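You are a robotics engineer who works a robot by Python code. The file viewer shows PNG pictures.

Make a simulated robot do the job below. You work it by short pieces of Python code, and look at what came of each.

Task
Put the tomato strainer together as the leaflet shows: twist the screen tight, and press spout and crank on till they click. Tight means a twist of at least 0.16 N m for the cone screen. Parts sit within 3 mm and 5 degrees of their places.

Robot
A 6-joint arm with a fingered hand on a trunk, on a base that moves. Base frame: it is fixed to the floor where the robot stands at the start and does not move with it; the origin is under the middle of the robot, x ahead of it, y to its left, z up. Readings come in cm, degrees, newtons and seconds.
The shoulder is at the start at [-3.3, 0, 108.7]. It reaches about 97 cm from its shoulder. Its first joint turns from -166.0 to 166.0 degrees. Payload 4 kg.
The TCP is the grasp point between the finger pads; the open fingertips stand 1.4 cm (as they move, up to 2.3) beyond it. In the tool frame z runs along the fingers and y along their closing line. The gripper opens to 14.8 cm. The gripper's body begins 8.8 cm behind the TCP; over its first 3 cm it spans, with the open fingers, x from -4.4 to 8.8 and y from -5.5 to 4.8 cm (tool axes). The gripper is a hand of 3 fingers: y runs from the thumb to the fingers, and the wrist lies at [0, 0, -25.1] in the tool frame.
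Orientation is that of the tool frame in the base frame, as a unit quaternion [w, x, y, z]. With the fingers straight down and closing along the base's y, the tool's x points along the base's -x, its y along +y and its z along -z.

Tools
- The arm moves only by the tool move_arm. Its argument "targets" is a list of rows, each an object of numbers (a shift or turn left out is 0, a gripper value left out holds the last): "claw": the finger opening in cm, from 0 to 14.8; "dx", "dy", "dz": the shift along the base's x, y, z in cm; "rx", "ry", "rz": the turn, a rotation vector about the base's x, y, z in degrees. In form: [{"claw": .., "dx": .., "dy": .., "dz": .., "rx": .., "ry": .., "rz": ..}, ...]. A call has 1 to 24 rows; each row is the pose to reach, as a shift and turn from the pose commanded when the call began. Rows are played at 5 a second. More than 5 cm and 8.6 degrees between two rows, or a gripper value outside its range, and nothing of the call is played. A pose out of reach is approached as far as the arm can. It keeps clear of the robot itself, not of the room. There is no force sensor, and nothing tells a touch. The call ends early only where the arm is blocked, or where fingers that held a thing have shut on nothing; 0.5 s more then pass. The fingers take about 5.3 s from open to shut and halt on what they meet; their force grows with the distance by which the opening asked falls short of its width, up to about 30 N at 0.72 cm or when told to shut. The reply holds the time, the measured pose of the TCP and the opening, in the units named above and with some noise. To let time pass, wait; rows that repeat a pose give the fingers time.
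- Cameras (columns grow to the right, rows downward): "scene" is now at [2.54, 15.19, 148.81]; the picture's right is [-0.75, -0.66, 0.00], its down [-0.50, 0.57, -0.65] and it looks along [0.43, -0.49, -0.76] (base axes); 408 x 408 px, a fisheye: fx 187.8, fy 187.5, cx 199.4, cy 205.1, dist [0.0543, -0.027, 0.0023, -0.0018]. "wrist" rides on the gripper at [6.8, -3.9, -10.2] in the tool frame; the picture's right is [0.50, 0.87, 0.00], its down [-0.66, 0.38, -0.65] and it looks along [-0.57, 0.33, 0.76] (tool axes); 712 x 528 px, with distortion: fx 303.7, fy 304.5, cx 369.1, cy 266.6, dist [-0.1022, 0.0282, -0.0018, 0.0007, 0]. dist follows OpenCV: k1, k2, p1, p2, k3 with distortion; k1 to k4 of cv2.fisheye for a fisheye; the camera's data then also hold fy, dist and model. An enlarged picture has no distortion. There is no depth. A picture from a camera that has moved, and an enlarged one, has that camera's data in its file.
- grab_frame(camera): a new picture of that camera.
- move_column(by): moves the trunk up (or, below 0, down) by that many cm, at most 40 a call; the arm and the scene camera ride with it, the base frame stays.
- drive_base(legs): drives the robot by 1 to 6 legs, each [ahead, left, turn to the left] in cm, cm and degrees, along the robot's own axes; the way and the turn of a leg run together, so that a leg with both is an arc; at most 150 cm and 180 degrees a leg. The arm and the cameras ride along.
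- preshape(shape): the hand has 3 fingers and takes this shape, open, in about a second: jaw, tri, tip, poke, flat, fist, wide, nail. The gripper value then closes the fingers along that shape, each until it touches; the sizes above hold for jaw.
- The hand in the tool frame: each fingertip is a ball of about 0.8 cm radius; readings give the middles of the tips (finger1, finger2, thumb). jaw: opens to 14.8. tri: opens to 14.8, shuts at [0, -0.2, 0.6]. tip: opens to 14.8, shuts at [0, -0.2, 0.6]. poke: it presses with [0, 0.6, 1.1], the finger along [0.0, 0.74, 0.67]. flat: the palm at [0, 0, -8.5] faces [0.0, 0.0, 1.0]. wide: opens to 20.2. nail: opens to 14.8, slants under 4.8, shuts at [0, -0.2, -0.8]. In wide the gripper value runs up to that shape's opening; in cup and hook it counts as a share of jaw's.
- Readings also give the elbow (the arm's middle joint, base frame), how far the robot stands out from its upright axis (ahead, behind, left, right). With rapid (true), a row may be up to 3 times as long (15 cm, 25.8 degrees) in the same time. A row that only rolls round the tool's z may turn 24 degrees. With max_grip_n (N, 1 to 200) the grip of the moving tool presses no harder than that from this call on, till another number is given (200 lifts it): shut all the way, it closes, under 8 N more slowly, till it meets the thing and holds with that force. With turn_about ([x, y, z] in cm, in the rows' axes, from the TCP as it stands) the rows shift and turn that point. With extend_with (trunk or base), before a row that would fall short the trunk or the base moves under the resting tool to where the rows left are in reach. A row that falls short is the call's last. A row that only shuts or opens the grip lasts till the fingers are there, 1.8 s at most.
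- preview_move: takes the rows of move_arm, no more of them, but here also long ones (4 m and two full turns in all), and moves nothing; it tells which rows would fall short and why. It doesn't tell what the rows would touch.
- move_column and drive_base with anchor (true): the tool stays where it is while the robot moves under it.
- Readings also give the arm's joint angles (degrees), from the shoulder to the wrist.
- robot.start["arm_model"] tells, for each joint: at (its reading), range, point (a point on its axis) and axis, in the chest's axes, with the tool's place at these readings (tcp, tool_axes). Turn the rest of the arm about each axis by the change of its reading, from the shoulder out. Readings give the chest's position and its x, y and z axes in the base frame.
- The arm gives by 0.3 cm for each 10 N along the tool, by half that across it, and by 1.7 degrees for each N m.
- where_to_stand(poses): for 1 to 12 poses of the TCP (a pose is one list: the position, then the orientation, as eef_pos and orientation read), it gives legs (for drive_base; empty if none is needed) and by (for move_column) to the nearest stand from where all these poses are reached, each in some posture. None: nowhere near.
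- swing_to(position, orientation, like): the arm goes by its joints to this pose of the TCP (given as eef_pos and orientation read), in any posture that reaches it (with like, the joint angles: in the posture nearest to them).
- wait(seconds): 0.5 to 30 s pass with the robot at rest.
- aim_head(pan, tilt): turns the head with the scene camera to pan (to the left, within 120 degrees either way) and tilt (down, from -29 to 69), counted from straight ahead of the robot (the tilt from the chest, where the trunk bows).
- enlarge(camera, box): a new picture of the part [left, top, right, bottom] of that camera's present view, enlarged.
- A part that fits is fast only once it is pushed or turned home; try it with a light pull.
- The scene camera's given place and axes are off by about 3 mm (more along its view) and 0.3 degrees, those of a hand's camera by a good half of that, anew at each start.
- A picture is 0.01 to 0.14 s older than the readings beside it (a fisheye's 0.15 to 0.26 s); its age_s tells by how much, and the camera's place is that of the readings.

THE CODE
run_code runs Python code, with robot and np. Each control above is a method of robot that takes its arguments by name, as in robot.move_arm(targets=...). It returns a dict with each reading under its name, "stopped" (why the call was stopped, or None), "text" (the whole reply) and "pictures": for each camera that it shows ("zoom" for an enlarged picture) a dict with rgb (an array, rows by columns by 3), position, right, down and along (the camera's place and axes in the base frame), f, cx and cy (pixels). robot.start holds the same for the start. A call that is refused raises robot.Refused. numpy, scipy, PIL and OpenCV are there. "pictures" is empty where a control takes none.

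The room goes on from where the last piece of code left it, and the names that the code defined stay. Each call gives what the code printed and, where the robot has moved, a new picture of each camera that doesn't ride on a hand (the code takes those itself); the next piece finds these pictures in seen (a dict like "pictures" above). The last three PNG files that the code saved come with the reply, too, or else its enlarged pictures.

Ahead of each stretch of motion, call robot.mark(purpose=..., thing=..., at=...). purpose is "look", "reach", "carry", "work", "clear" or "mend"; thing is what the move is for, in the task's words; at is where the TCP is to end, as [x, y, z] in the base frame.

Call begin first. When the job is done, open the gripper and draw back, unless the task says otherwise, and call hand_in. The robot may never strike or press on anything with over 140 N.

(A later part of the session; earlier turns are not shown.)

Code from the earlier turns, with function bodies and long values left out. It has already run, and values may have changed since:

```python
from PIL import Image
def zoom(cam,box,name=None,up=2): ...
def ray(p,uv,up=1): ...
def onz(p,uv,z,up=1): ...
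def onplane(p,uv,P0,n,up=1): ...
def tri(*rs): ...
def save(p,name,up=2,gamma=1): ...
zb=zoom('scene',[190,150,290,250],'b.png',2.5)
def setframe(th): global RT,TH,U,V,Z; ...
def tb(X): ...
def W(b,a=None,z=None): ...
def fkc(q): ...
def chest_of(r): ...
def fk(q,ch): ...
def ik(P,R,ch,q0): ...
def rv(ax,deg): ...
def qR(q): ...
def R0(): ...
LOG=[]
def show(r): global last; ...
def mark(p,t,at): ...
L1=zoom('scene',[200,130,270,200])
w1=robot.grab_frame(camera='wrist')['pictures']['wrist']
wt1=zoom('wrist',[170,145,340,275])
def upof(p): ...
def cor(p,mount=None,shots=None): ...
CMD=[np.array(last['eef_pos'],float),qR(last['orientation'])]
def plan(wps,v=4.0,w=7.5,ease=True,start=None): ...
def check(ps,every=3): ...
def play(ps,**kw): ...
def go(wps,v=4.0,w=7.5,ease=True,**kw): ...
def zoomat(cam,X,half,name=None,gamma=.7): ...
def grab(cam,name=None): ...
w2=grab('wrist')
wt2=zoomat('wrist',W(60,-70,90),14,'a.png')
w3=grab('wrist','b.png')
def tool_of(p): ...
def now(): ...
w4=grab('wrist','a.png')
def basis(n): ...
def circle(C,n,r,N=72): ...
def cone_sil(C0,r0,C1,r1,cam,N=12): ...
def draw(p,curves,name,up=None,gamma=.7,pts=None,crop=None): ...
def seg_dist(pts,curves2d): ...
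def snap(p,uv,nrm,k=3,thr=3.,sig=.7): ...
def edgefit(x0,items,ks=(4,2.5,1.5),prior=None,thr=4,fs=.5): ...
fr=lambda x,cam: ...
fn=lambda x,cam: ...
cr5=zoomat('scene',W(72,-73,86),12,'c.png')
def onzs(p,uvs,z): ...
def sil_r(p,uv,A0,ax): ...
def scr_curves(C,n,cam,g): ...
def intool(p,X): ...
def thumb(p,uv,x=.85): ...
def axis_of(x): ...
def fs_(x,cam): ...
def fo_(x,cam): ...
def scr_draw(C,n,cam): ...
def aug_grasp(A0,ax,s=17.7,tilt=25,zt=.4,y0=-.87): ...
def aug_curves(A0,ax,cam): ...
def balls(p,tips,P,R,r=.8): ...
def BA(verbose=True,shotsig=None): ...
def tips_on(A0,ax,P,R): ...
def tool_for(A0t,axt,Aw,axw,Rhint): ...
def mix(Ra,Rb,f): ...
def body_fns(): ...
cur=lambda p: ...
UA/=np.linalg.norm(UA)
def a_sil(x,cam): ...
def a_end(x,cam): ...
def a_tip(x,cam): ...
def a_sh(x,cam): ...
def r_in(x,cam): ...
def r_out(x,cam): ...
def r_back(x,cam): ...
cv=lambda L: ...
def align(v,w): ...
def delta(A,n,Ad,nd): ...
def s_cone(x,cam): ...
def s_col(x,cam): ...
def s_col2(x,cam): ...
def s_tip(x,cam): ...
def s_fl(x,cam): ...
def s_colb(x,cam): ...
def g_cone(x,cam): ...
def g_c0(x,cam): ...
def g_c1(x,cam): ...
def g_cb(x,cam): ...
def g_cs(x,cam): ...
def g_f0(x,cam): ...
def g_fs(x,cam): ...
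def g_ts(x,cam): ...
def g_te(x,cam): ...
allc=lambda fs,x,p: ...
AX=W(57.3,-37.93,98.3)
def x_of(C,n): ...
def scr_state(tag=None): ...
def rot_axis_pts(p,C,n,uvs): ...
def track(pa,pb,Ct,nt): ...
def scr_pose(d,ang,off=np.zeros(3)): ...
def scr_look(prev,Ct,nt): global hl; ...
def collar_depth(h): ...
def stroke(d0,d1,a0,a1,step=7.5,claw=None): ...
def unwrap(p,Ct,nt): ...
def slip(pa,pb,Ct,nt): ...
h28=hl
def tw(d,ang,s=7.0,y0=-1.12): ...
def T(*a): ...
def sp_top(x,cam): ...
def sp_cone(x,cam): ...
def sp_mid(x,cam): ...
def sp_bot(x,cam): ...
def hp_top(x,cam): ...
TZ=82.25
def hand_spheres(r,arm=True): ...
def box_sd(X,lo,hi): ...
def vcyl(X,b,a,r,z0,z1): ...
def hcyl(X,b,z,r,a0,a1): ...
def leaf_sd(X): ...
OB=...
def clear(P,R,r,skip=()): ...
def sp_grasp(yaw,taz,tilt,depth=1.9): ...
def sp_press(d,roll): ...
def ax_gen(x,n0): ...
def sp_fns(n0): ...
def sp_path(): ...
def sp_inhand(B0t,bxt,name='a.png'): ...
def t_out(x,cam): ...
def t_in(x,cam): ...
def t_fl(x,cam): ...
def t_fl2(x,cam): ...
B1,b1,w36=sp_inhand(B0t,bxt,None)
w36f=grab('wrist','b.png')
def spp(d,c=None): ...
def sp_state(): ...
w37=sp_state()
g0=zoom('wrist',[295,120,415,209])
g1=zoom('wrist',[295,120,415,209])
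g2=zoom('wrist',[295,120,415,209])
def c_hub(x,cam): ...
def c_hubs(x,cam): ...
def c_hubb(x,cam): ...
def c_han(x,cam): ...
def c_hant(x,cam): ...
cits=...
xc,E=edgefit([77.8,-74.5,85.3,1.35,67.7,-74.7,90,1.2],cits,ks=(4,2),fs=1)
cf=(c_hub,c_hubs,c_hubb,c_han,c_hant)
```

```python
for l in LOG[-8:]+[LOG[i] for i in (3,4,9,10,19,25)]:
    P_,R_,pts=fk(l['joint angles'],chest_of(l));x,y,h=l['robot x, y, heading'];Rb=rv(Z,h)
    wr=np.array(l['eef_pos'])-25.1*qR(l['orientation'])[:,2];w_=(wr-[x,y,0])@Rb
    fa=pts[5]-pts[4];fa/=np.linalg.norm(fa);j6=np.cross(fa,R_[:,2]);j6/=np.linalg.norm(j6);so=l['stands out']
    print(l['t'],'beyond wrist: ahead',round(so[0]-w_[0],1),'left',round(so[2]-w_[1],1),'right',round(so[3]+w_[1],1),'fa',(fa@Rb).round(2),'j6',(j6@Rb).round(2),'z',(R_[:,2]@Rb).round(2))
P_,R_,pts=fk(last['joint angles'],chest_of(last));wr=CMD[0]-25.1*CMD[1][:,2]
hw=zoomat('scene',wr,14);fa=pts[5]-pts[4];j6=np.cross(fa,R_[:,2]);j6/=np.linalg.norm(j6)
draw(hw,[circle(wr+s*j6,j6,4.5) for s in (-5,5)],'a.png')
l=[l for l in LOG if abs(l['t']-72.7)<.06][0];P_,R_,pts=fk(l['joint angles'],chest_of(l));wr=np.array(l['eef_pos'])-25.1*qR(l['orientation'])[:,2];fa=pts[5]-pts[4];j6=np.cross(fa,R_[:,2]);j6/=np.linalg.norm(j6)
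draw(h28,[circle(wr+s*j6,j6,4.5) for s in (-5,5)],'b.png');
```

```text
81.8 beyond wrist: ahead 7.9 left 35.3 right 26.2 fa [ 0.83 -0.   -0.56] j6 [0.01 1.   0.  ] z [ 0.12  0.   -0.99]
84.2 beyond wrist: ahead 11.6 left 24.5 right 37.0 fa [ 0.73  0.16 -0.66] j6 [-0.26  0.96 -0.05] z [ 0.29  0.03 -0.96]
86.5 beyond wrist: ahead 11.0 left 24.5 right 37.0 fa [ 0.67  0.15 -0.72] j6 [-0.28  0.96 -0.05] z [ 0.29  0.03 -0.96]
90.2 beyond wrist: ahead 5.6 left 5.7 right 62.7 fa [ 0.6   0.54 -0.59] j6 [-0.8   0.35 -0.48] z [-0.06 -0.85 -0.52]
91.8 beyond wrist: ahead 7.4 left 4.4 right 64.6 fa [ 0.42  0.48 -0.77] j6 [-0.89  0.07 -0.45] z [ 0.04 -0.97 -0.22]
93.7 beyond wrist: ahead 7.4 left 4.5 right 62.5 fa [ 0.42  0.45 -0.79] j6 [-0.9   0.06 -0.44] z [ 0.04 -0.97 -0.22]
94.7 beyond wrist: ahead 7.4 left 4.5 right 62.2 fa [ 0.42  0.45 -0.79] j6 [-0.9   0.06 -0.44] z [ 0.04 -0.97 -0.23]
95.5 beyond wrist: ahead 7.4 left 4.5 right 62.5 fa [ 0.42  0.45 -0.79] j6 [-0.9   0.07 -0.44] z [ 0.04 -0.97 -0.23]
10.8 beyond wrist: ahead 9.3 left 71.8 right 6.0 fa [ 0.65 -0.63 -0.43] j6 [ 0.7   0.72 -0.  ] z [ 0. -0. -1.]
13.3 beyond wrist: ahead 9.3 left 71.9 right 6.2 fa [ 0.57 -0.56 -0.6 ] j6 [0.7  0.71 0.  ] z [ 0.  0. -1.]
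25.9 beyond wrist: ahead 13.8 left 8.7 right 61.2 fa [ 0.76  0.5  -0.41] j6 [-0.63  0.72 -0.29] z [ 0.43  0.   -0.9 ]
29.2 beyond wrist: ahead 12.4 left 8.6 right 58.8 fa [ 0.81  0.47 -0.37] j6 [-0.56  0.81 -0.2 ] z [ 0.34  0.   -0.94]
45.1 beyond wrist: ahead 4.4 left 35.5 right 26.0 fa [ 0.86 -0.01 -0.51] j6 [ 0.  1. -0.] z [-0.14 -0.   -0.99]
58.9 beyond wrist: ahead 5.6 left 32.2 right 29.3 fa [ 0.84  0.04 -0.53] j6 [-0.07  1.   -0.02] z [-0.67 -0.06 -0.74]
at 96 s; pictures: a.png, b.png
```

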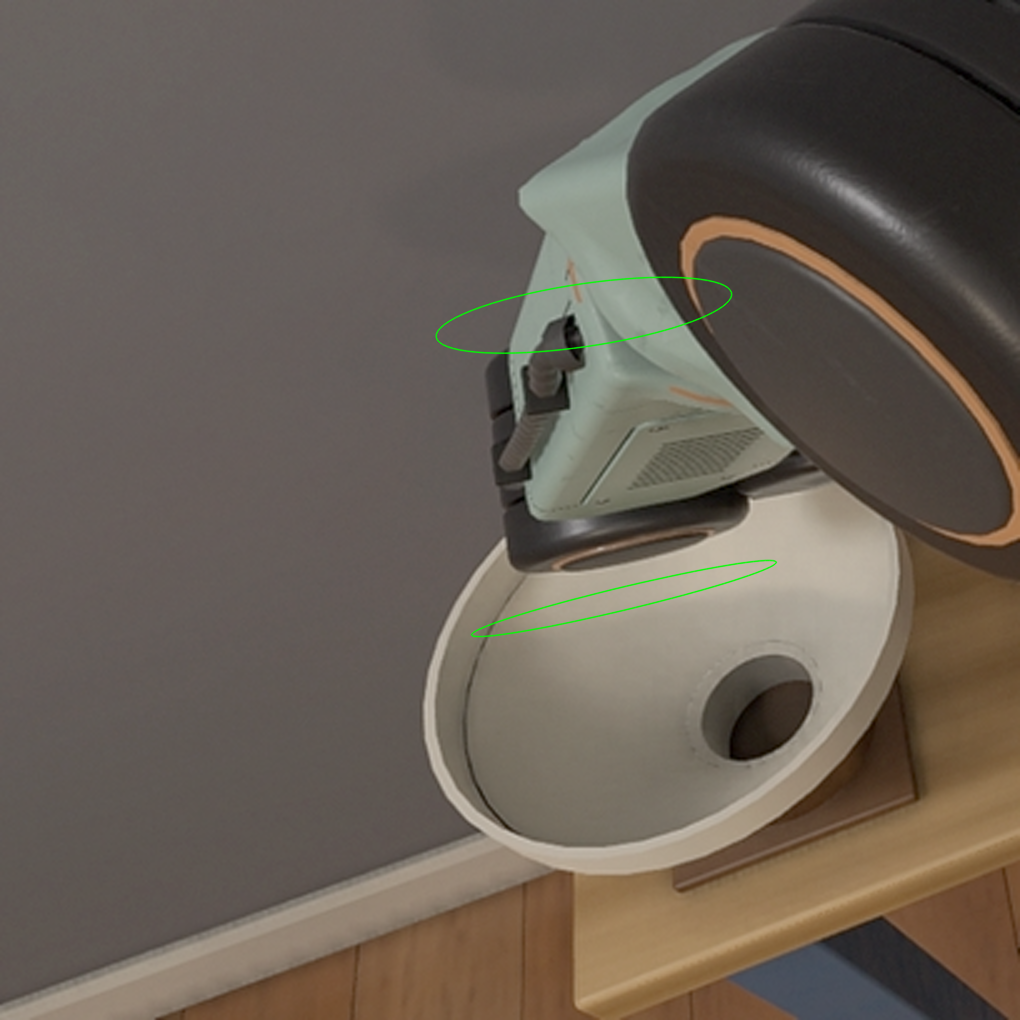

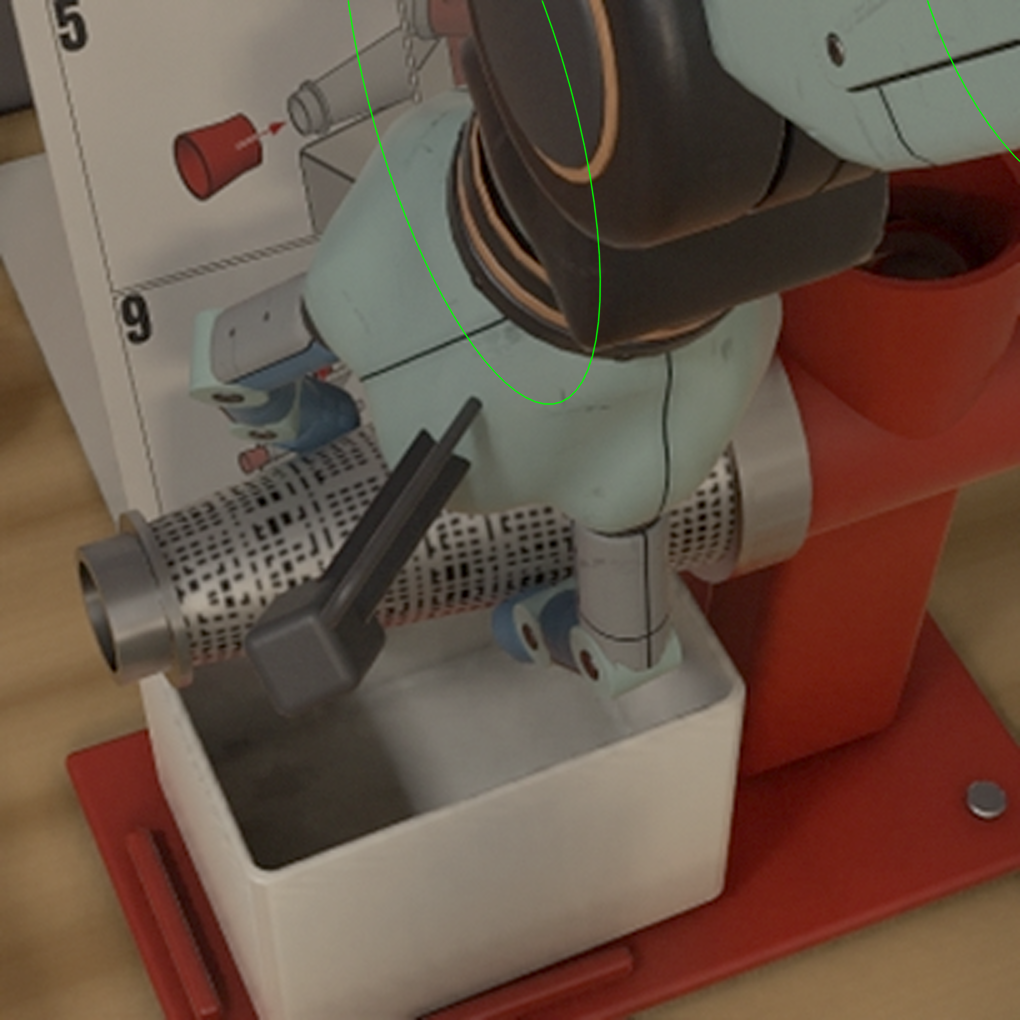

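```python
_hs=hand_spheres
def hand_spheres(r,arm=True): return np.r_[_hs(r,False),[[0,0,-20.5,4.2],[0,0,-25.1,4.5]]]
OB['wallR']=lambda X:X[:,1]+81.7
def leaf_sd(X):
    e=np.array([15.05,26.15]);L=np.linalg.norm(e);e/=L;p=X[:,[0,2]]-np.array([68.35,82.7])-np.outer((X[:,1]+27.5)*.016,[1,0])
    return np.minimum(box_sd(np.stack([p@e,X[:,1],p@[e[1],-e[0]]],1),[-.5,-69.6,0],[L,-27.45,.4]),box_sd(X,[68,-69.6,TZ],[86,-27.45,TZ+.4]))
OB['leaf']=leaf_sd
HUB=W(77.77,-74.5,TZ);HAN=W(68.55,-74.7,TZ);hd=(HUB-HAN)/np.linalg.norm(HUB-HAN)
SH=AX+W(0,0,-.1)-12.35*UA;print('shaft tip',tb(SH))
def cr_grasp(yaw,taz,tilt,h=2.25):
    d=np.cos(np.radians(taz))*V+np.sin(np.radians(taz))*U
    R=rv(np.cross(Z,d),tilt)@rv(Z,yaw)@R0();return HAN+h*Z-.6*R[:,2],R
def frame(k,h): h=h-(h@k)*k;h=h/np.linalg.norm(h);return np.stack([h,np.cross(k,h),k],1)
def cr_place(Ht,Ft,d,clock=0):
    Fw=rv(UA,clock)@frame(-UA,Z);R=Fw@Ft.T;return SH+d*UA-R@Ht,R
ch=chest_of(last);res=[]
for yaw in range(-180,180,10):
  for taz in range(-20,101,15):
    for tilt in (16,):
      P_,R_=cr_grasp(yaw,taz,tilt)
      c=min(clear(P_+W(0,0,h),R_,2.8,('table',)) for h in (0,2,4,7))
      if c[0]<0: continue
      Ht,Ft=(HUB-P_)@R_,R_.T@frame(Z,hd)
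      c2=min(clear(*cr_place(Ht,Ft,d),2.3) for d in (-.3,2.3))
      res.append((min(c[0],c2[0]+.7),c,c2,yaw,taz,tilt))
for r_ in sorted(res,reverse=True)[:22]:
    P_,R_=cr_grasp(*r_[3:]);Ht,Ft=(HUB-P_)@R_,R_.T@frame(Z,hd)
    q1,e1,_=ik(P_,R_,ch,[38,60,0,40,5,70,-40-r_[3]]);q2,e2,_=ik(*cr_place(Ht,Ft,0),ch,[44,54,0,80,44,99,q1[6]])
    print(r_,q1.round(0),round(e1,1),q2.round(0))
```

```text
shaft tip [ 57.246 -50.28   98.2  ]
(0.39999999999999997, (1.22, 'wallR'), (-0.3, 'wallR'), -180, 100, 16) [ 33.  50.   0.  66.  -9.  45. 153.] 0.0 [ 48.  68.   0.  75.  65. 114.  26.]
(0.39999999999999997, (1.18, 'leaf'), (-0.3, 'wallR'), -170, 100, 16) [ 33.  50.   0.  66.  -9.  45. 143.] 0.0 [ 48.  68.   0.  75.  65. 114.  16.]
(0.39999999999999997, (0.76, 'leaf'), (-0.3, 'wallR'), -50, 100, 16) [33. 50.  0. 66. -9. 45. 23.] 0.0 [  48.   68.    0.   75.   65.  114. -104.]
(0.39999999999999997, (0.66, 'leaf'), (-0.3, 'wallR'), -170, 85, 16) [ 33.  53.   0.  60. -12.  52. 144.] 0.0 [ 49.  65.   0.  77.  63. 110.  15.]
(0.39999999999999997, (0.63, 'wallR'), (-0.3, 'wallR'), 170, 85, 16) [  33.   53.    0.   60.  -12.   52. -196.] 0.0 [  49.   65.    0.   77.   63.  110. -325.]
(0.39999999999999997, (0.62, 'wallR'), (-0.3, 'wallR'), 170, 100, 16) [  33.   50.    0.   66.   -9.   45. -197.] 0.0 [  48.   68.    0.   75.   65.  114. -324.]
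(0.39999999999999997, (0.58, 'leaf'), (-0.3, 'wallR'), -180, 85, 16) [ 33.  53.   0.  60. -12.  52. 154.] 0.0 [ 49.  65.   0.  77.  63. 110.  25.]
(0.39999999999999997, (0.57, 'leaf'), (-0.3, 'wallR'), -40, 100, 16) [33. 50.  0. 66. -9. 45. 13.] 0.0 [  48.   68.    0.   75.   65.  114. -114.]
(0.39999999999999997, (0.57, 'leaf'), (-0.3, 'wallR'), -160, 100, 16) [ 33.  50.   0.  66.  -9.  45. 133.] 0.0 [ 48.  68.   0.  75.  65. 114.   6.]
(0.39999999999999997, (0.45, 'leaf'), (-0.3, 'wallR'), -40, 85, 16) [ 33.  53.   0.  60. -12.  52.  14.] 0.0 [  49.   65.    0.   77.   63.  110. -115.]
(0.39999999999999997, (0.45, 'leaf'), (-0.3, 'wallR'), -160, 85, 16) [ 33.  53.   0.  60. -12.  52. 134.] 0.0 [ 49.  65.   0.  77.  63. 110.   5.]
(0.36999999999999994, (0.5, 'leaf'), (-0.33, 'wallR'), 80, 10, 16) [  34.   76.    0.   12.   -6.   93. -114.] 1.4 [  45.   62.    0.   70.   50.  107. -232.]
(0.36999999999999994, (0.5, 'leaf'), (-0.33, 'wallR'), 60, 10, 16) [ 34.  76.   0.  12.  -6.  93. -94.] 1.4 [  45.   62.    0.   70.   50.  107. -212.]
(0.36999999999999994, (0.5, 'leaf'), (-0.33, 'wallR'), 40, 10, 16) [ 34.  76.   0.  12.  -6.  93. -74.] 1.4 [  45.   62.    0.   70.   50.  107. -192.]
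(0.35999999999999993, (1.0, 'leaf'), (-0.34, 'wallR'), 50, -5, 16) [ 35.  76.   0.  12.  -3.  94. -86.] 2.1 [  44.   63.    0.   66.   48.  110. -201.]
(0.35999999999999993, (0.89, 'wallR'), (-0.34, 'wallR'), 60, -5, 16) [ 35.  76.   0.  12.  -3.  94. -96.] 2.1 [  44.   63.    0.   66.   48.  110. -211.]
(0.35999999999999993, (0.83, 'leaf'), (-0.34, 'wallR'), 40, -5, 16) [ 35.  76.   0.  12.  -3.  94. -76.] 2.1 [  44.   63.    0.   66.   48.  110. -191.]
(0.35999999999999993, (0.48, 'wallR'), (-0.34, 'wallR'), 70, -5, 16) [  35.   76.    0.   12.   -3.   94. -106.] 2.1 [  44.   63.    0.   66.   48.  110. -221.]
(0.32, (0.32, 'leaf'), (-0.33, 'wallR'), 90, 10, 16) [  34.   76.    0.   12.   -6.   93. -124.] 1.4 [  45.   62.    0.   70.   50.  107. -242.]
(0.32, (0.32, 'leaf'), (-0.33, 'wallR'), 70, 10, 16) [  34.   76.    0.   12.   -6.   93. -104.] 1.4 [  45.   62.    0.   70.   50.  107. -222.]
(0.32, (0.32, 'leaf'), (-0.33, 'wallR'), 50, 10, 16) [ 34.  76.   0.  12.  -6.  93. -84.] 1.4 [  45.   62.    0.   70.   50.  107. -202.]
(0.32, (0.32, 'leaf'), (-0.33, 'wallR'), -30, 10, 16) [34. 76.  0. 12. -6. 93. -4.] 1.4 [  45.   62.    0.   70.   50.  107. -122.]
at 96 s; pictures: none, as the robot has not moved
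```

```python
q=cor(zb)
for a_,b_ in (((455,545),(462,523)),((757,872),(762,846))):
    X=onplane(q,a_,W(0,-80.15,0),U,2.5);print('skirting top',tb(X).round(2),'wall',tb(onz(q,b_,X[2],2.5)).round(2))
def hub_grasp(H,h,tilt,ht):
    az=np.degrees(np.arctan2(tb(h)[1],tb(h)[0]));R=rv(np.cross(Z,h),tilt)@rv(Z,az-60)@R0();return H+ht*Z-.6*R[:,2],R
h2=rv(Z,60)@hd;H2=W(57,-64,TZ)
for tilt in (8,12,16,20):
    ht=.92+2.1*np.sin(np.radians(20));P_,R_=hub_grasp(H2,h2,tilt,ht);Ht,Ft=(H2-P_)@R_,R_.T@frame(Z,h2)
    Pk,Rk=cr_place(Ht,Ft,-.25);q2,e2,ok=ik(Pk,Rk,ch,[44,54,0,80,44,99,-90])
    print(tilt,clear(P_,R_,2.8,('table',)),clear(Pk,Rk,2.2),tb(Pk-25.1*Rk[:,2]).round(1),q2.round(0))
for yaw in (-75,-60,-50):
    R1=rv(Z,yaw)@R0();P1=HAN+5.4*Z;print(yaw,[clear(P1+W(0,0,h),R1,2.7,('table',)) for h in (0,2,5)],ik(P1,R1,ch,[38,60,0,40,5,70,20])[:2])
```

```text
skirting top [ 84.54 -80.15   9.09] wall [ 86.68 -82.75   9.09]
skirting top [ 39.07 -80.15   8.26] wall [ 40.9  -82.54   8.26]
8 (6.06, 'body') (-0.42, 'wallR') [ 57.1 -77.6 101.8] [ 45.  56.   0.  70.  54. 119. -88.]
12 (5.45, 'body') (-0.11, 'wallR') [ 57.1 -77.3 103.5] [ 45.  54.   0.  71.  52. 116. -88.]
16 (4.91, 'body') (0.33, 'wallR') [ 57.1 -76.9 105.3] [ 45.  52.   0.  72.  50. 113. -89.]
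20 (4.45, 'body') (0.88, 'wallR') [ 57.1 -76.3 107. ] [ 45.  50.   0.  74.  48. 110. -89.]
-75 [(0.09, 'leaf'), (1.09, 'leaf'), (1.93, 'wallR')] (array([37.989, 58.64 ,  0.   , 43.092,  5.98 , 71.023, 34.867]), np.float64(1.3748205126106336e-08))
-60 [(1.05, 'wallR'), (1.05, 'wallR'), (1.05, 'wallR')] (array([37.988, 58.637,  0.   , 43.097,  5.98 , 71.02 , 19.867]), np.float64(4.692428596989696e-10))
-50 [(0.64, 'wallR'), (0.64, 'wallR'), (0.64, 'wallR')] (array([37.988, 58.635,  0.   , 43.101,  5.98 , 71.018,  9.867]), np.float64(2.991510250348057e-14))
at 96 s; pictures: none, as the robot has not moved
```

```python
OB['spout']=lambda X:np.minimum.reduce([hcyl(X,57.4,98.1,2.25,-24.3,-22),hcyl(X,57.4,98.1,2.5,-22,-20.4),hcyl(X,57.4,98.1,2.7,-20.4,-19.25)])
R1=rv(Z,-62)@R0();P1=HAN+5.4*Z
Pk,Rk,_=spp(-1.1)
ps=[(Pk,Rk,None),(Pk,Rk,8.0)]+plan([(Pk+W(0,1.4,1.6),Rk,None,2),(Pk+W(0,2.3,5.5),Rk,None,3)],start=(Pk,Rk),ease=False)
ps2=plan([(W(58,-22,109),mix(Rk,R1,.22),4.0),(W(60,-45,111),mix(Rk,R1,.65),4.0),(W(64,-68,101),mix(Rk,R1,.97),4.0),(P1+W(-.3,.2,4.8),R1,4.0,2.5)],v=4,start=ps[-1][:2])
print([clear(P_,R_,4.8) for P_,R_,_ in ps[1:]]);print([clear(P_,R_,4.0 if i<10 else 2.8) for i,(P_,R_,_) in enumerate(ps2)]);check(ps+ps2)
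```

```text
[(0.37, 'guard'), (0.65, 'spout'), (0.33, 'spout'), (1.27, 'spout')]
[(1.43, 'spout'), (2.22, 'spout'), (3.02, 'spout'), (3.73, 'spout'), (4.14, 'spout'), (4.47, 'spout'), (4.95, 'spout'), (5.01, 'screen'), (5.34, 'screen'), (5.08, 'screen'), (5.65, 'body'), (3.85, 'body'), (3.19, 'body'), (3.36, 'body'), (4.12, 'body'), (5.72, 'body'), (7.93, 'body'), (10.04, 'body'), (10.26, 'leaf'), (9.0, 'leaf'), (7.3, 'wallR'), (5.48, 'wallR'), (3.87, 'wallR'), (2.55, 'wallR'), (1.6, 'wallR'), (1.31, 'wallR')]
0 [ 57.5 -20.7  98.1] [-40.  45.   0.  91. -55. 104. -22.] 0.0 True wrist [ 56.6   3.8 103.8]
3 [ 57.5 -18.8 101. ] [-42.  43.   0.  88. -55. 108. -24.] 0.0 True wrist [ 56.6   5.6 106.7]
6 [ 57.6 -19.1 105.9] [-40.  40.   0.  82. -51. 114. -21.] 0.0 True wrist [ 59.8   5.  112.6]
7 [ 57.7 -19.9 107.2] [-38.  39.   0.  80. -49. 115. -18.] 0.0 False wrist [ 61.7   3.8 114.8]
8 [ 57.8 -20.8 108.3] [-36.  38.   0.  77. -46. 117. -14.] 0.0 False wrist [ 63.5   2.1 116.8]
9 [ 58.  -21.9 109. ] [-34.  37.   0.  76. -44. 117. -10.] 0.0 False wrist [ 65.2   0.1 118.5]
10 [ 58.1 -23.3 109.4] [-31.  36.   0.  75. -41. 117.  -5.] 0.0 False wrist [ 66.7  -2.3 120.1]
11 [ 58.3 -25.1 109.7] [-28.  34.   0.  74. -39. 116.  -1.] 0.0 False wrist [ 68.   -5.3 121.7]
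12 [ 58.5 -27.4 110. ] [-24.  32.   0.  75. -36. 114.   3.] 0.0 True wrist [ 69.1  -8.9 123.3]
15 [ 59.1 -35.6 110.7] [-11.  26.   0.  76. -30. 107.  11.] 0.0 True wrist [ 71.1 -21.8 127.9]
18 [ 60.  -44.8 111. ] [  4.  23.   0.  75. -23.  98.  16.] 0.0 True wrist [ 70.9 -35.8 131.8]
21 [ 61.4 -55.7 108.1] [ 20.  26.   0.  71. -13.  88.  18.] 0.0 True wrist [ 69.  -51.2 131.6]
24 [ 63.4 -66.2 102.4] [34. 34.  0. 65. -0. 77. 20.] 0.0 True wrist [ 66.1 -65.1 127.3]
27 [ 65.8 -71.9  97.1] [38. 45.  0. 54.  5. 74. 21.] 0.0 True wrist [ 66.5 -71.7 122.2]
30 [ 68.2 -74.5  92.4] [38. 55.  0. 43.  6. 75. 22.] 0.0 True wrist [ 68.2 -74.5 117.6]
at 96 s; pictures: none, as the robot has not moved
```

```python
def jmix(a,b,f,qa=None,qb=None):
    ch=chest_of(last);qa=ik(*a,ch,qa if qa is not None else last['joint angles'])[0];qb=ik(*b,ch,qb if qb is not None else qa)[0];return fk(qa+(qb-qa)*f,ch)[:2]
a_=ps[-1][:2];b_=(P1+W(-.3,.2,4.8),R1);qb=[38,55,0,43,6,75,22]
wps=[]
for f,dz in ((.15,4.5),(.35,8),(.55,9.5),(.78,7)):
    P_,R_=jmix(a_,b_,f,qb=qb);u,s,vt=np.linalg.svd(R_);wps.append((P_+dz*Z,u@vt,4.0));print(tb(wps[-1][0]))
ps2=plan(wps+[(b_[0],R1,4.0,3)],v=4,start=a_)
cl=[clear(P_,R_,4.0 if i<10 else 2.8) for i,(P_,R_,_) in enumerate(ps2)];print(cl);check(ps+ps2)
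```

```text
[ 60.083 -24.929 103.84 ]
[ 63.232 -33.742 102.504]
[ 66.371 -43.63  100.689]
[ 69.028 -57.794  97.073]
[(0.54, 'spout'), (0.03, 'spout'), (-0.15, 'spout'), (-0.12, 'screen'), (-0.38, 'screen'), (0.08, 'screen'), (0.72, 'screen'), (1.11, 'screen'), (2.21, 'body'), (1.21, 'body'), (1.77, 'body'), (2.2, 'body'), (2.74, 'body'), (3.56, 'body'), (2.88, 'leaf'), (1.91, 'leaf'), (1.22, 'leaf'), (0.83, 'leaf'), (0.53, 'leaf'), (0.31, 'leaf'), (0.19, 'leaf'), (0.22, 'leaf'), (2.45, 'wallR'), (1.31, 'wallR')]
0 [ 57.5 -20.7  98.1] [-40.  45.   0.  91. -55. 104. -22.] 0.0 True wrist [ 56.6   3.8 103.8]
3 [ 57.5 -18.8 101. ] [-42.  43.   0.  88. -55. 108. -24.] 0.0 True wrist [ 56.6   5.6 106.7]
6 [ 58.8 -21.7 103.8] [-37.  40.   0.  84. -51. 109. -24.] 0.0 True wrist [ 61.4   2.  111.5]
9 [ 61.2 -28.  103.6] [-25.  39.   0.  76. -43. 107. -19.] 0.0 True wrist [ 69.4  -7.4 115.3]
12 [ 63.4 -34.3 102.4] [-13.  40.   0.  69. -34. 104. -13.] 0.0 True wrist [ 75.1 -18.4 117.9]
15 [ 65.6 -40.9 101.2] [ -2.  41.   0.  61. -25. 102.  -6.] 0.0 True wrist [ 78.4 -30.  119.9]
18 [ 67.6 -48.4  99.6] [  9.  44.   0.  55. -17.  98.   1.] 0.0 True wrist [ 79.1 -42.3 121. ]
21 [ 69.  -56.7  97.4] [20. 48.  0. 48. -9. 92.  9.] 0.0 True wrist [ 77.5 -54.3 120.9]
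24 [ 69.  -64.9  95.2] [29. 50.  0. 46. -2. 84. 15.] 0.0 True wrist [ 73.7 -64.4 119.8]
27 [ 68.4 -73.2  92.8] [37. 54.  0. 43.  5. 76. 21.] 0.0 True wrist [ 69.  -73.3 117.9]
28 [ 68.2 -74.5  92.4] [38. 55.  0. 43.  6. 75. 22.] 0.0 True wrist [ 68.2 -74.5 117.6]
at 96 s; pictures: none, as the robot has not moved
```

```python
def ortho(R): u,s,vt=np.linalg.svd(R);return u@vt
wps=[(W(p_),ortho(jmix(a_,b_,f,qb=qb)[1]),c) for p_,f,c in (((57.5,-22,106),.17,8),((58,-33,108.5),.4,4),((59,-46,109),.62,4),((62.5,-63,104),.85,4))]
ps2=plan(wps+[(b_[0],R1,4.0,3.3)],v=4,start=a_)
cl=[clear(P_,R_,4.6 if i<10 else 3) for i,(P_,R_,_) in enumerate(ps2)];print(cl);check(ps+ps2)
qs=[];q_=last['joint angles']
for P_,R_,_ in ps+ps2: q_,e_,ok=ik(P_,R_,ch,q_);qs.append(ok)
if all(qs) and min(cl)[0]>.8:
    mark('clear','spout',ps[-1][0]);play(ps)
    mark('reach','crank',P1);play(ps2);now()
    w40=grab('wrist');draw(w40,allc(cf,xc,w40),'a.png');h40=zoomat('scene',W(70,-73,92),13,'b.png');h40b=zoomat('scene',W(57,-35,96),17,'c.png')
```

```text
[(1.32, 'spout'), (1.51, 'spout'), (1.77, 'spout'), (2.05, 'spout'), (2.49, 'spout'), (3.11, 'spout'), (3.08, 'screen'), (3.43, 'screen'), (3.08, 'screen'), (2.91, 'body'), (2.69, 'body'), (1.27, 'body'), (1.27, 'body'), (1.42, 'body'), (3.09, 'body'), (6.2, 'body'), (8.55, 'body'), (10.63, 'body'), (10.16, 'leaf'), (8.76, 'leaf'), (7.14, 'leaf'), (5.28, 'wallR'), (3.44, 'wallR'), (1.85, 'wallR'), (1.23, 'wallR')]
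0 [ 57.5 -20.7  98.1] [-40.  45.   0.  91. -55. 104. -22.] 0.0 True wrist [ 56.6   3.8 103.8]
3 [ 57.5 -18.8 101. ] [-42.  43.   0.  88. -55. 108. -24.] 0.0 True wrist [ 56.6   5.6 106.7]
6 [ 57.5 -19.6 104.8] [-39.  39.   0.  83. -49. 111. -24.] 0.0 True wrist [ 60.1   4.1 112.5]
9 [ 57.6 -23.9 106.7] [-30.  35.   0.  79. -39. 111. -16.] 0.0 True wrist [ 65.7  -3.2 118.4]
12 [ 57.9 -31.  108.3] [-18.  29.   0.  79. -31. 107.  -9.] 0.0 True wrist [ 69.6 -15.  123.7]
15 [ 58.3 -38.5 108.8] [ -5.  25.   0.  78. -24. 102.  -3.] 0.0 True wrist [ 71.1 -27.6 127.5]
18 [ 59.1 -46.8 109. ] [  9.  24.   0.  75. -17.  97.   1.] 0.0 True wrist [ 70.6 -40.9 130.5]
21 [ 60.9 -56.9 106.6] [23. 29.  0. 68. -9. 90.  6.] 0.0 True wrist [ 69.3 -54.5 130.1]
24 [ 63.4 -65.5 102.5] [33. 38.  0. 59. -2. 84. 12.] 0.0 True wrist [ 68.  -65.1 127.2]
27 [ 66.5 -72.   96.2] [37. 49.  0. 48.  4. 78. 18.] 0.0 True wrist [ 68.  -72.  121.3]
29 [ 68.2 -74.5  92.4] [38. 55.  0. 43.  6. 75. 22.] 0.0 True wrist [ 68.2 -74.5 117.6]
t 97.7 stopped None tcp(b,a,z) [ 57.44 -18.39 103.71] rot [-62.8  55.3  72.3] w 7.99 q [-42.3, 40.8, 0.0, 87.4, -55.1, 109.5, -26.6]
  tips [[4.25, 2.41, 0.53], [-4.04, 2.41, 0.59], [0.01, -4.81, 0.47]] base [5.7, -35.88, -19.0] chest [0.09, -33.52, 109.26]
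  err [-0.01 -0.02  0.09] [ 0.05 -0.   -0.06]
t 100.8 stopped None tcp(b,a,z) [ 58.72 -43.85 108.86] rot [-18.8  29.2  -2.3] w 4.0 q [4.3, 23.9, 0.0, 77.2, -19.4, 98.1, -0.4]
  tips [[2.43, 1.44, 0.62], [-2.38, 1.47, 0.63], [0.03, -2.83, 0.64]] base [5.7, -35.88, -19.0] chest [0.11, -33.5, 109.26]
  err [-0.07  0.07 -0.13] [0.11 0.05 0.26]
t 103.6 stopped None tcp(b,a,z) [ 68.22 -74.25  92.61] rot [ -0.    0.2 -62. ] w 4.0 q [38.4, 54.9, 0.0, 42.5, 5.9, 75.5, 21.9]
  tips [[2.43, 1.44, 0.62], [-2.38, 1.47, 0.63], [0.03, -2.83, 0.64]] base [5.7, -35.88, -19.0] chest [0.11, -33.53, 109.27]
  err [-0.03  0.25  0.16] [0.06 0.15 0.02]
  cam-tcp [ 68.31 -74.43  92.68] err [0.06 0.07 0.23] [-0.09  0.24 -0.06]
at 104 s; pictures: scene, a.png, b.png, c.png
```

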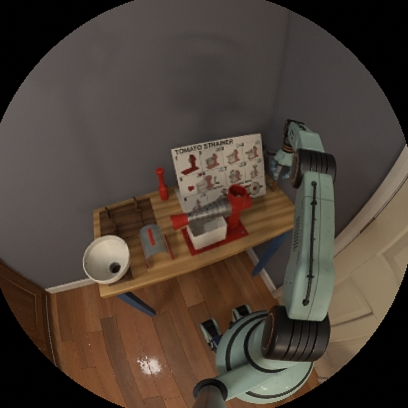

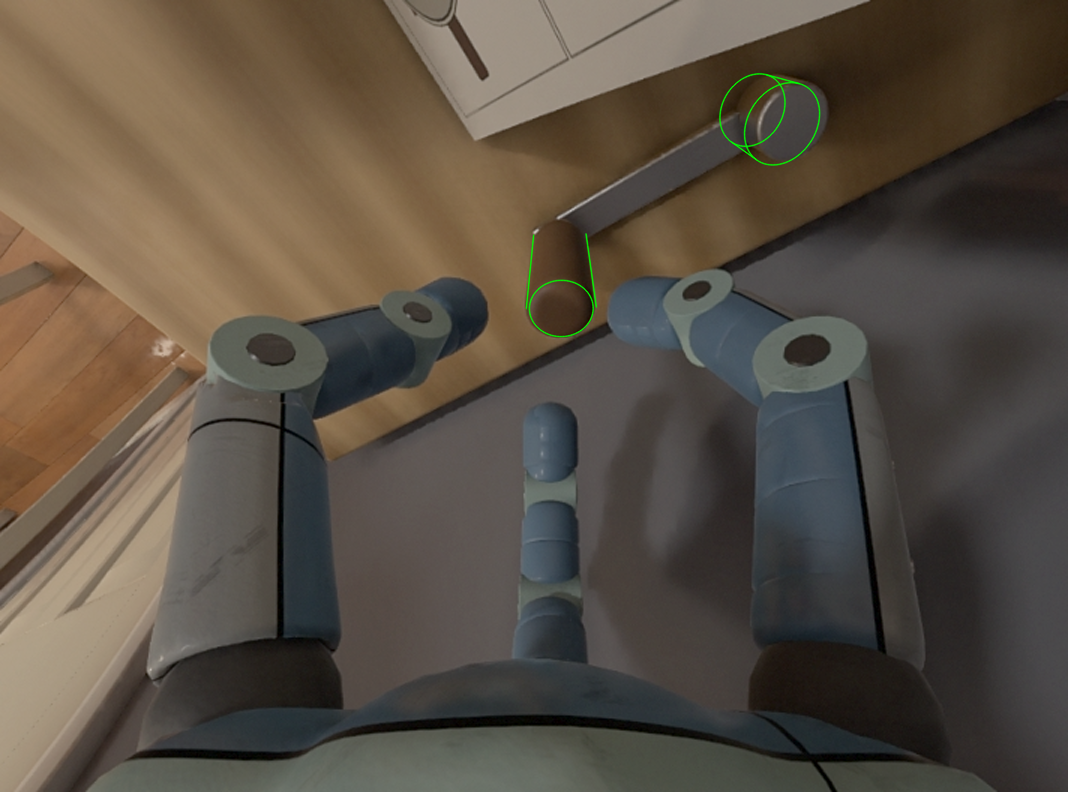

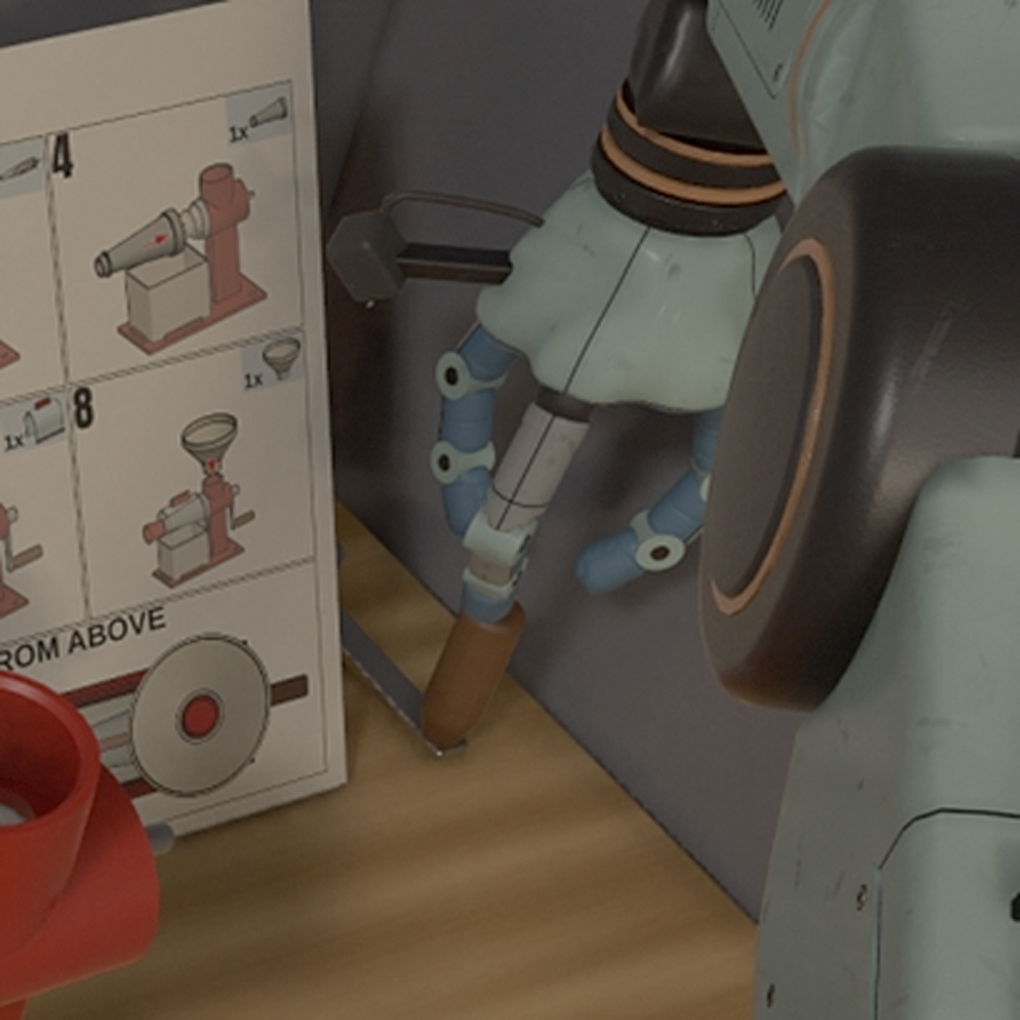

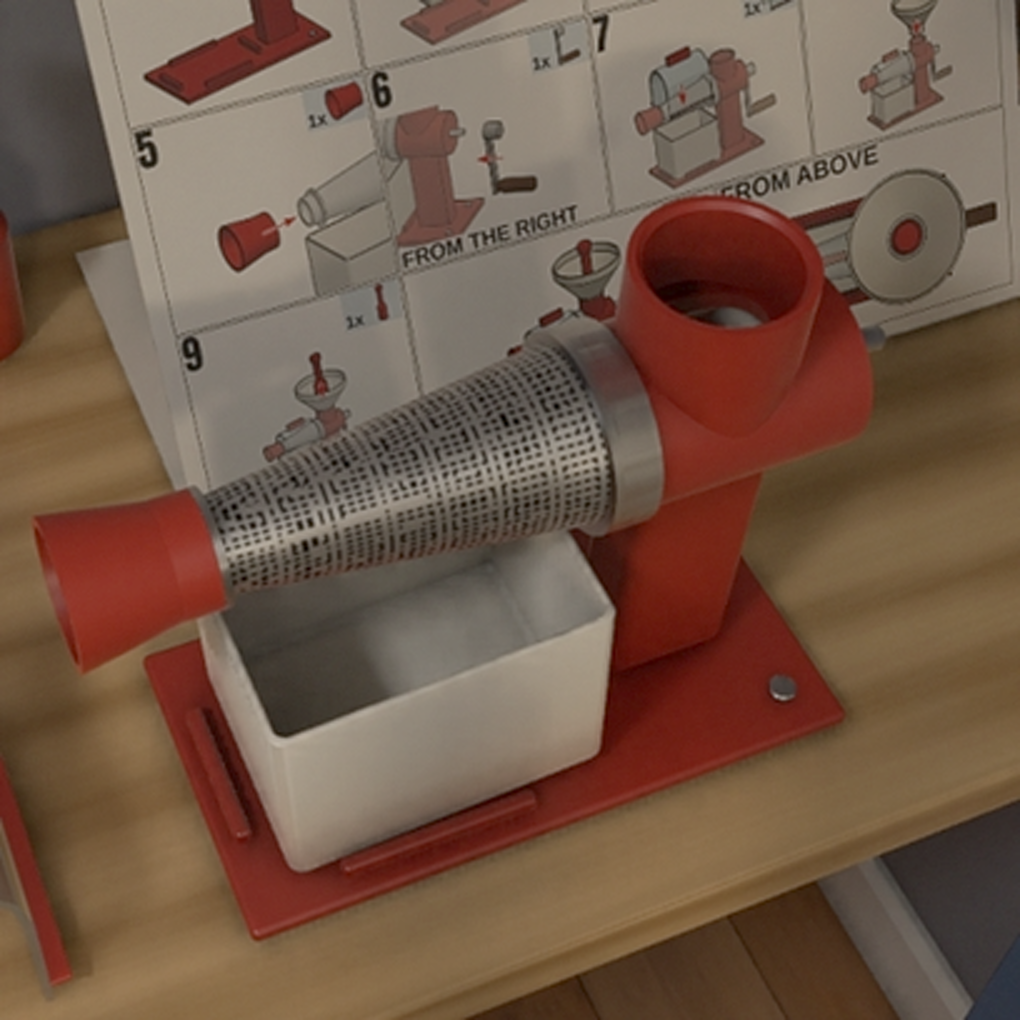

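```python
w40z=zoom('wrist',[310,35,580,235]);save(w40z,'a.png',1.5,.55)
```

```text
at 104 s; pictures: a.png
```

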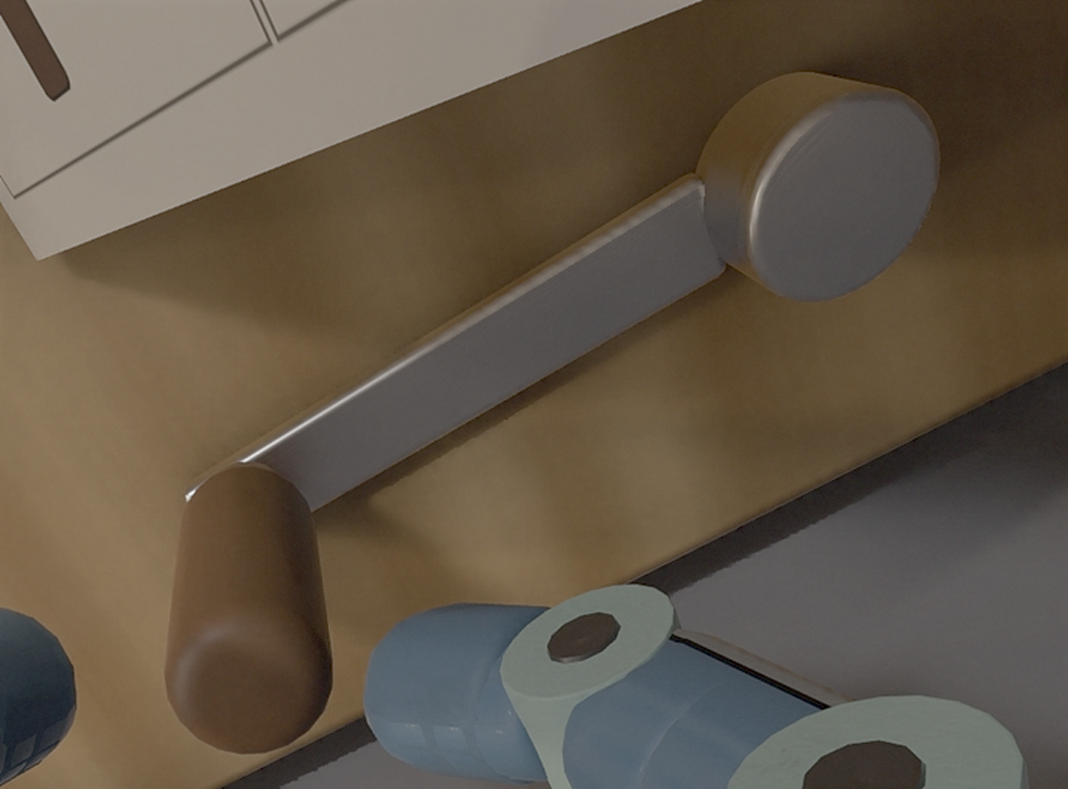

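```python
cits2=[c for c in cits if c[1] not in (c_hubb,)]+[(w40z,c_hub,[(940,160),(925,215),(870,280),(815,302),(768,288),(748,235),(770,160),(830,100),(915,102)]),(w40z,c_hubb,[(700,160),(735,105),(800,72)]),(w40z,c_han,[(178,560),(168,645),(320,570),(330,650)]),(w40z,c_hant,[(185,725),(250,753),(310,725)])]
xc,E=edgefit(xc,cits2,ks=(4,2),fs=1)
draw(w40z,allc(cf,xc,w40z),'a.png')
HUB=W(xc[0],xc[1],TZ);HAN=W(xc[4],xc[5],TZ);hd=(HUB-HAN);LC=np.linalg.norm(hd);hd/=LC;print(LC,tb(hd))
P1=HAN+5.0*Z+W(0,-.1,-.15)
print([clear(P1+W(0,0,h),R1,2.8,('table',)) for h in (0,2,4)])
```

```text
fit [ 78.322 -74.858  84.662   1.286  68.529 -74.719  89.576   1.181] [(7, 0.75), (6, 3.16), (2, 1.22), (2, 5.11), (4, 0.71), (4, 0.68), (4, 1.06), (4, 1.17), (3, 0.02), (3, 0.22), (3, 1.2), (3, 3.73), (9, 0.37), (3, 0.06), (4, 0.22), (3, 0.58)]
9.794268744284096 [ 1.    -0.014  0.   ]
[(0.99, 'wallR'), (0.99, 'wallR'), (0.99, 'wallR')]
at 104 s; pictures: a.png
```

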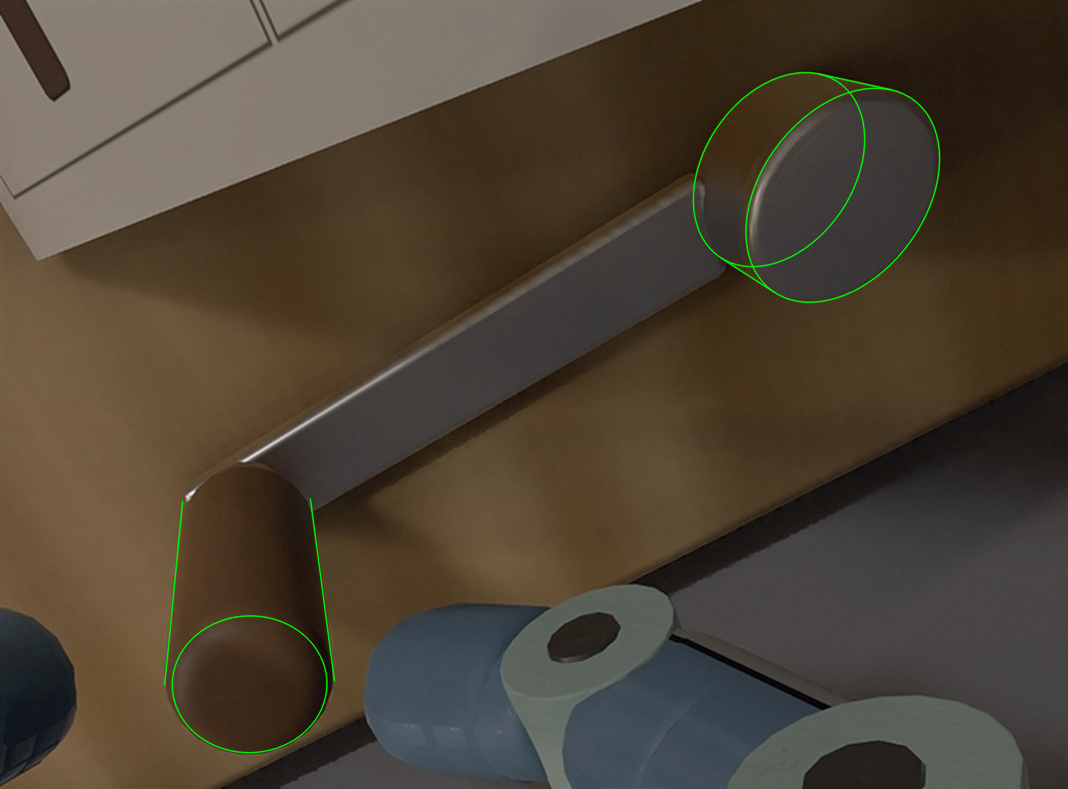

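```python
df=zoom('wrist',[0,200,260,392]);save(df,'a.png',1.5,.7)
def bearing(p,uvs):
    out=[]
    for uv in uvs: o,d=ray(cor(p),uv,upof(p));o,d=tb(o),tb(d);out.append((np.r_[o[:2],0],np.r_[d[:2]/np.linalg.norm(d[:2]),0]))
    print([np.degrees(np.arctan2(d[1],d[0])).round(2) for o,d in out],out[0][0]);return out
for nm,p,c in (('b.png',w2,[0,40,560,420]),('c.png',w3,[400,320,640,680])):
    im=draw(p,[],None,up=3,crop=[2*v for v in c]);Image.fromarray(im).save(nm)
```

```text
at 104 s; pictures: a.png, b.png, c.png
```

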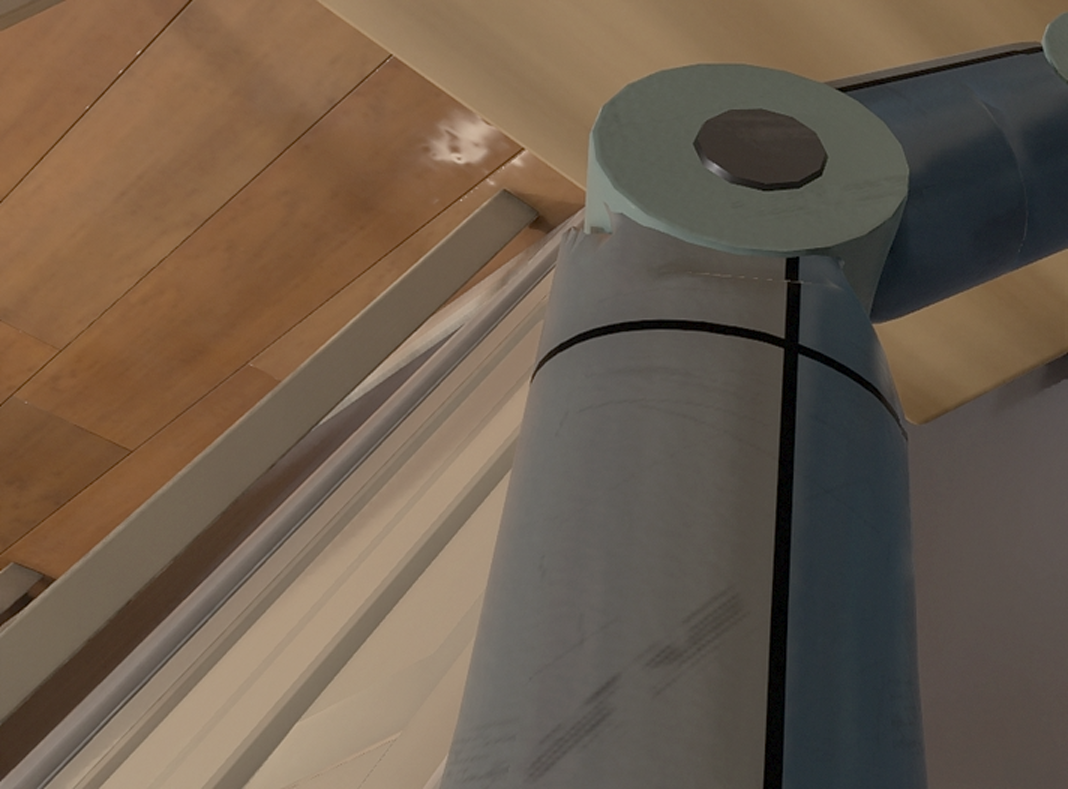

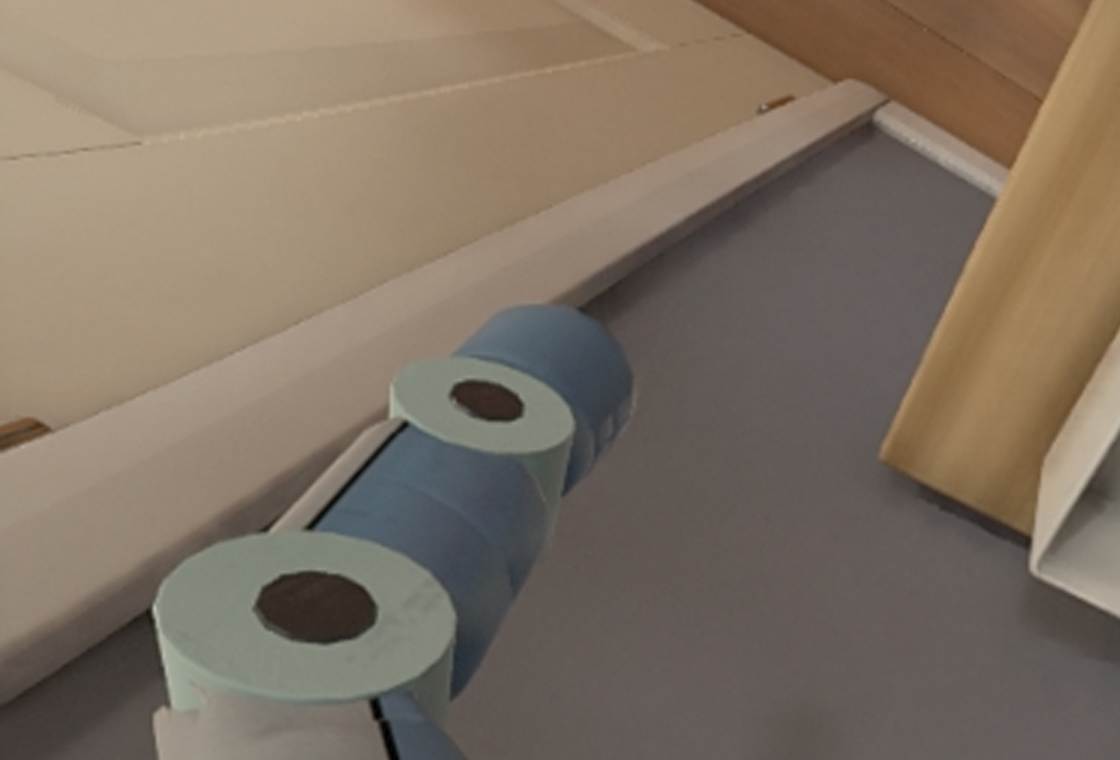

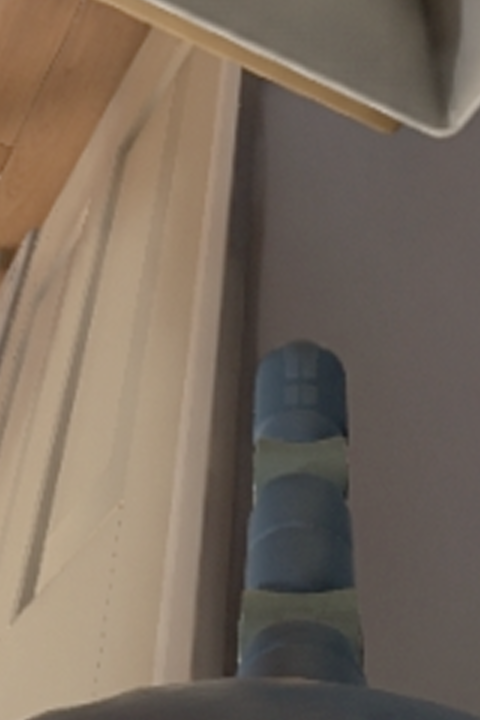

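```python
cvp=lambda L,c:[(u/2+c[0],v/2+c[1]) for u,v in L]
r1=bearing(w2,cvp([(0,709),(150,610),(590,300),(780,178)],(0,40)));r2=bearing(w3,cvp([(224,670),(236,500),(249,300),(256,120)],(400,320)))
print('wall junction',tri(*(r1+r2)))
ps=plan([(P1+W(0,0,2.4),R1,None,1.6),(P1,R1,None,1.2)])+[(P1,R1,1.2)]
play(ps,max_grip_n=20);P,R=now()
w41=grab('wrist');draw(w41,allc(cf,xc,w41),'a.png');
```

```text
[np.float64(-124.29), np.float64(-124.24), np.float64(-124.24), np.float64(-123.86)] [ 46.24  -57.386   0.   ]
[np.float64(-155.0), np.float64(-154.84), np.float64(-154.73), np.float64(-155.09)] [ 64.566 -65.151   0.   ]
wall junction (array([ 29.99 , -81.337,   0.   ]), [0.07, 0.04, 0.04, 0.15, 0.06, 0.05, 0.13, 0.11])
t 106.1 stopped None tcp(b,a,z) [ 68.56 -74.79  87.01] rot [ -0.1   0.1 -62. ] w 2.69 q [38.1, 59.6, 0.0, 42.2, 5.9, 71.1, 21.8]
  tips [[1.44, 0.85, 0.41], [-1.45, 0.86, 0.44], [0.06, -1.74, 0.37]] base [5.7, -35.88, -19.0] chest [0.12, -33.52, 109.26]
  err [ 0.04  0.03 -0.09] [-0.05  0.11  0.02]
  cam-tcp [ 68.68 -74.82  87.18] err [ 0.15 -0.    0.08] [-0.05  0.16  0.09]
at 106 s; pictures: scene, a.png
```

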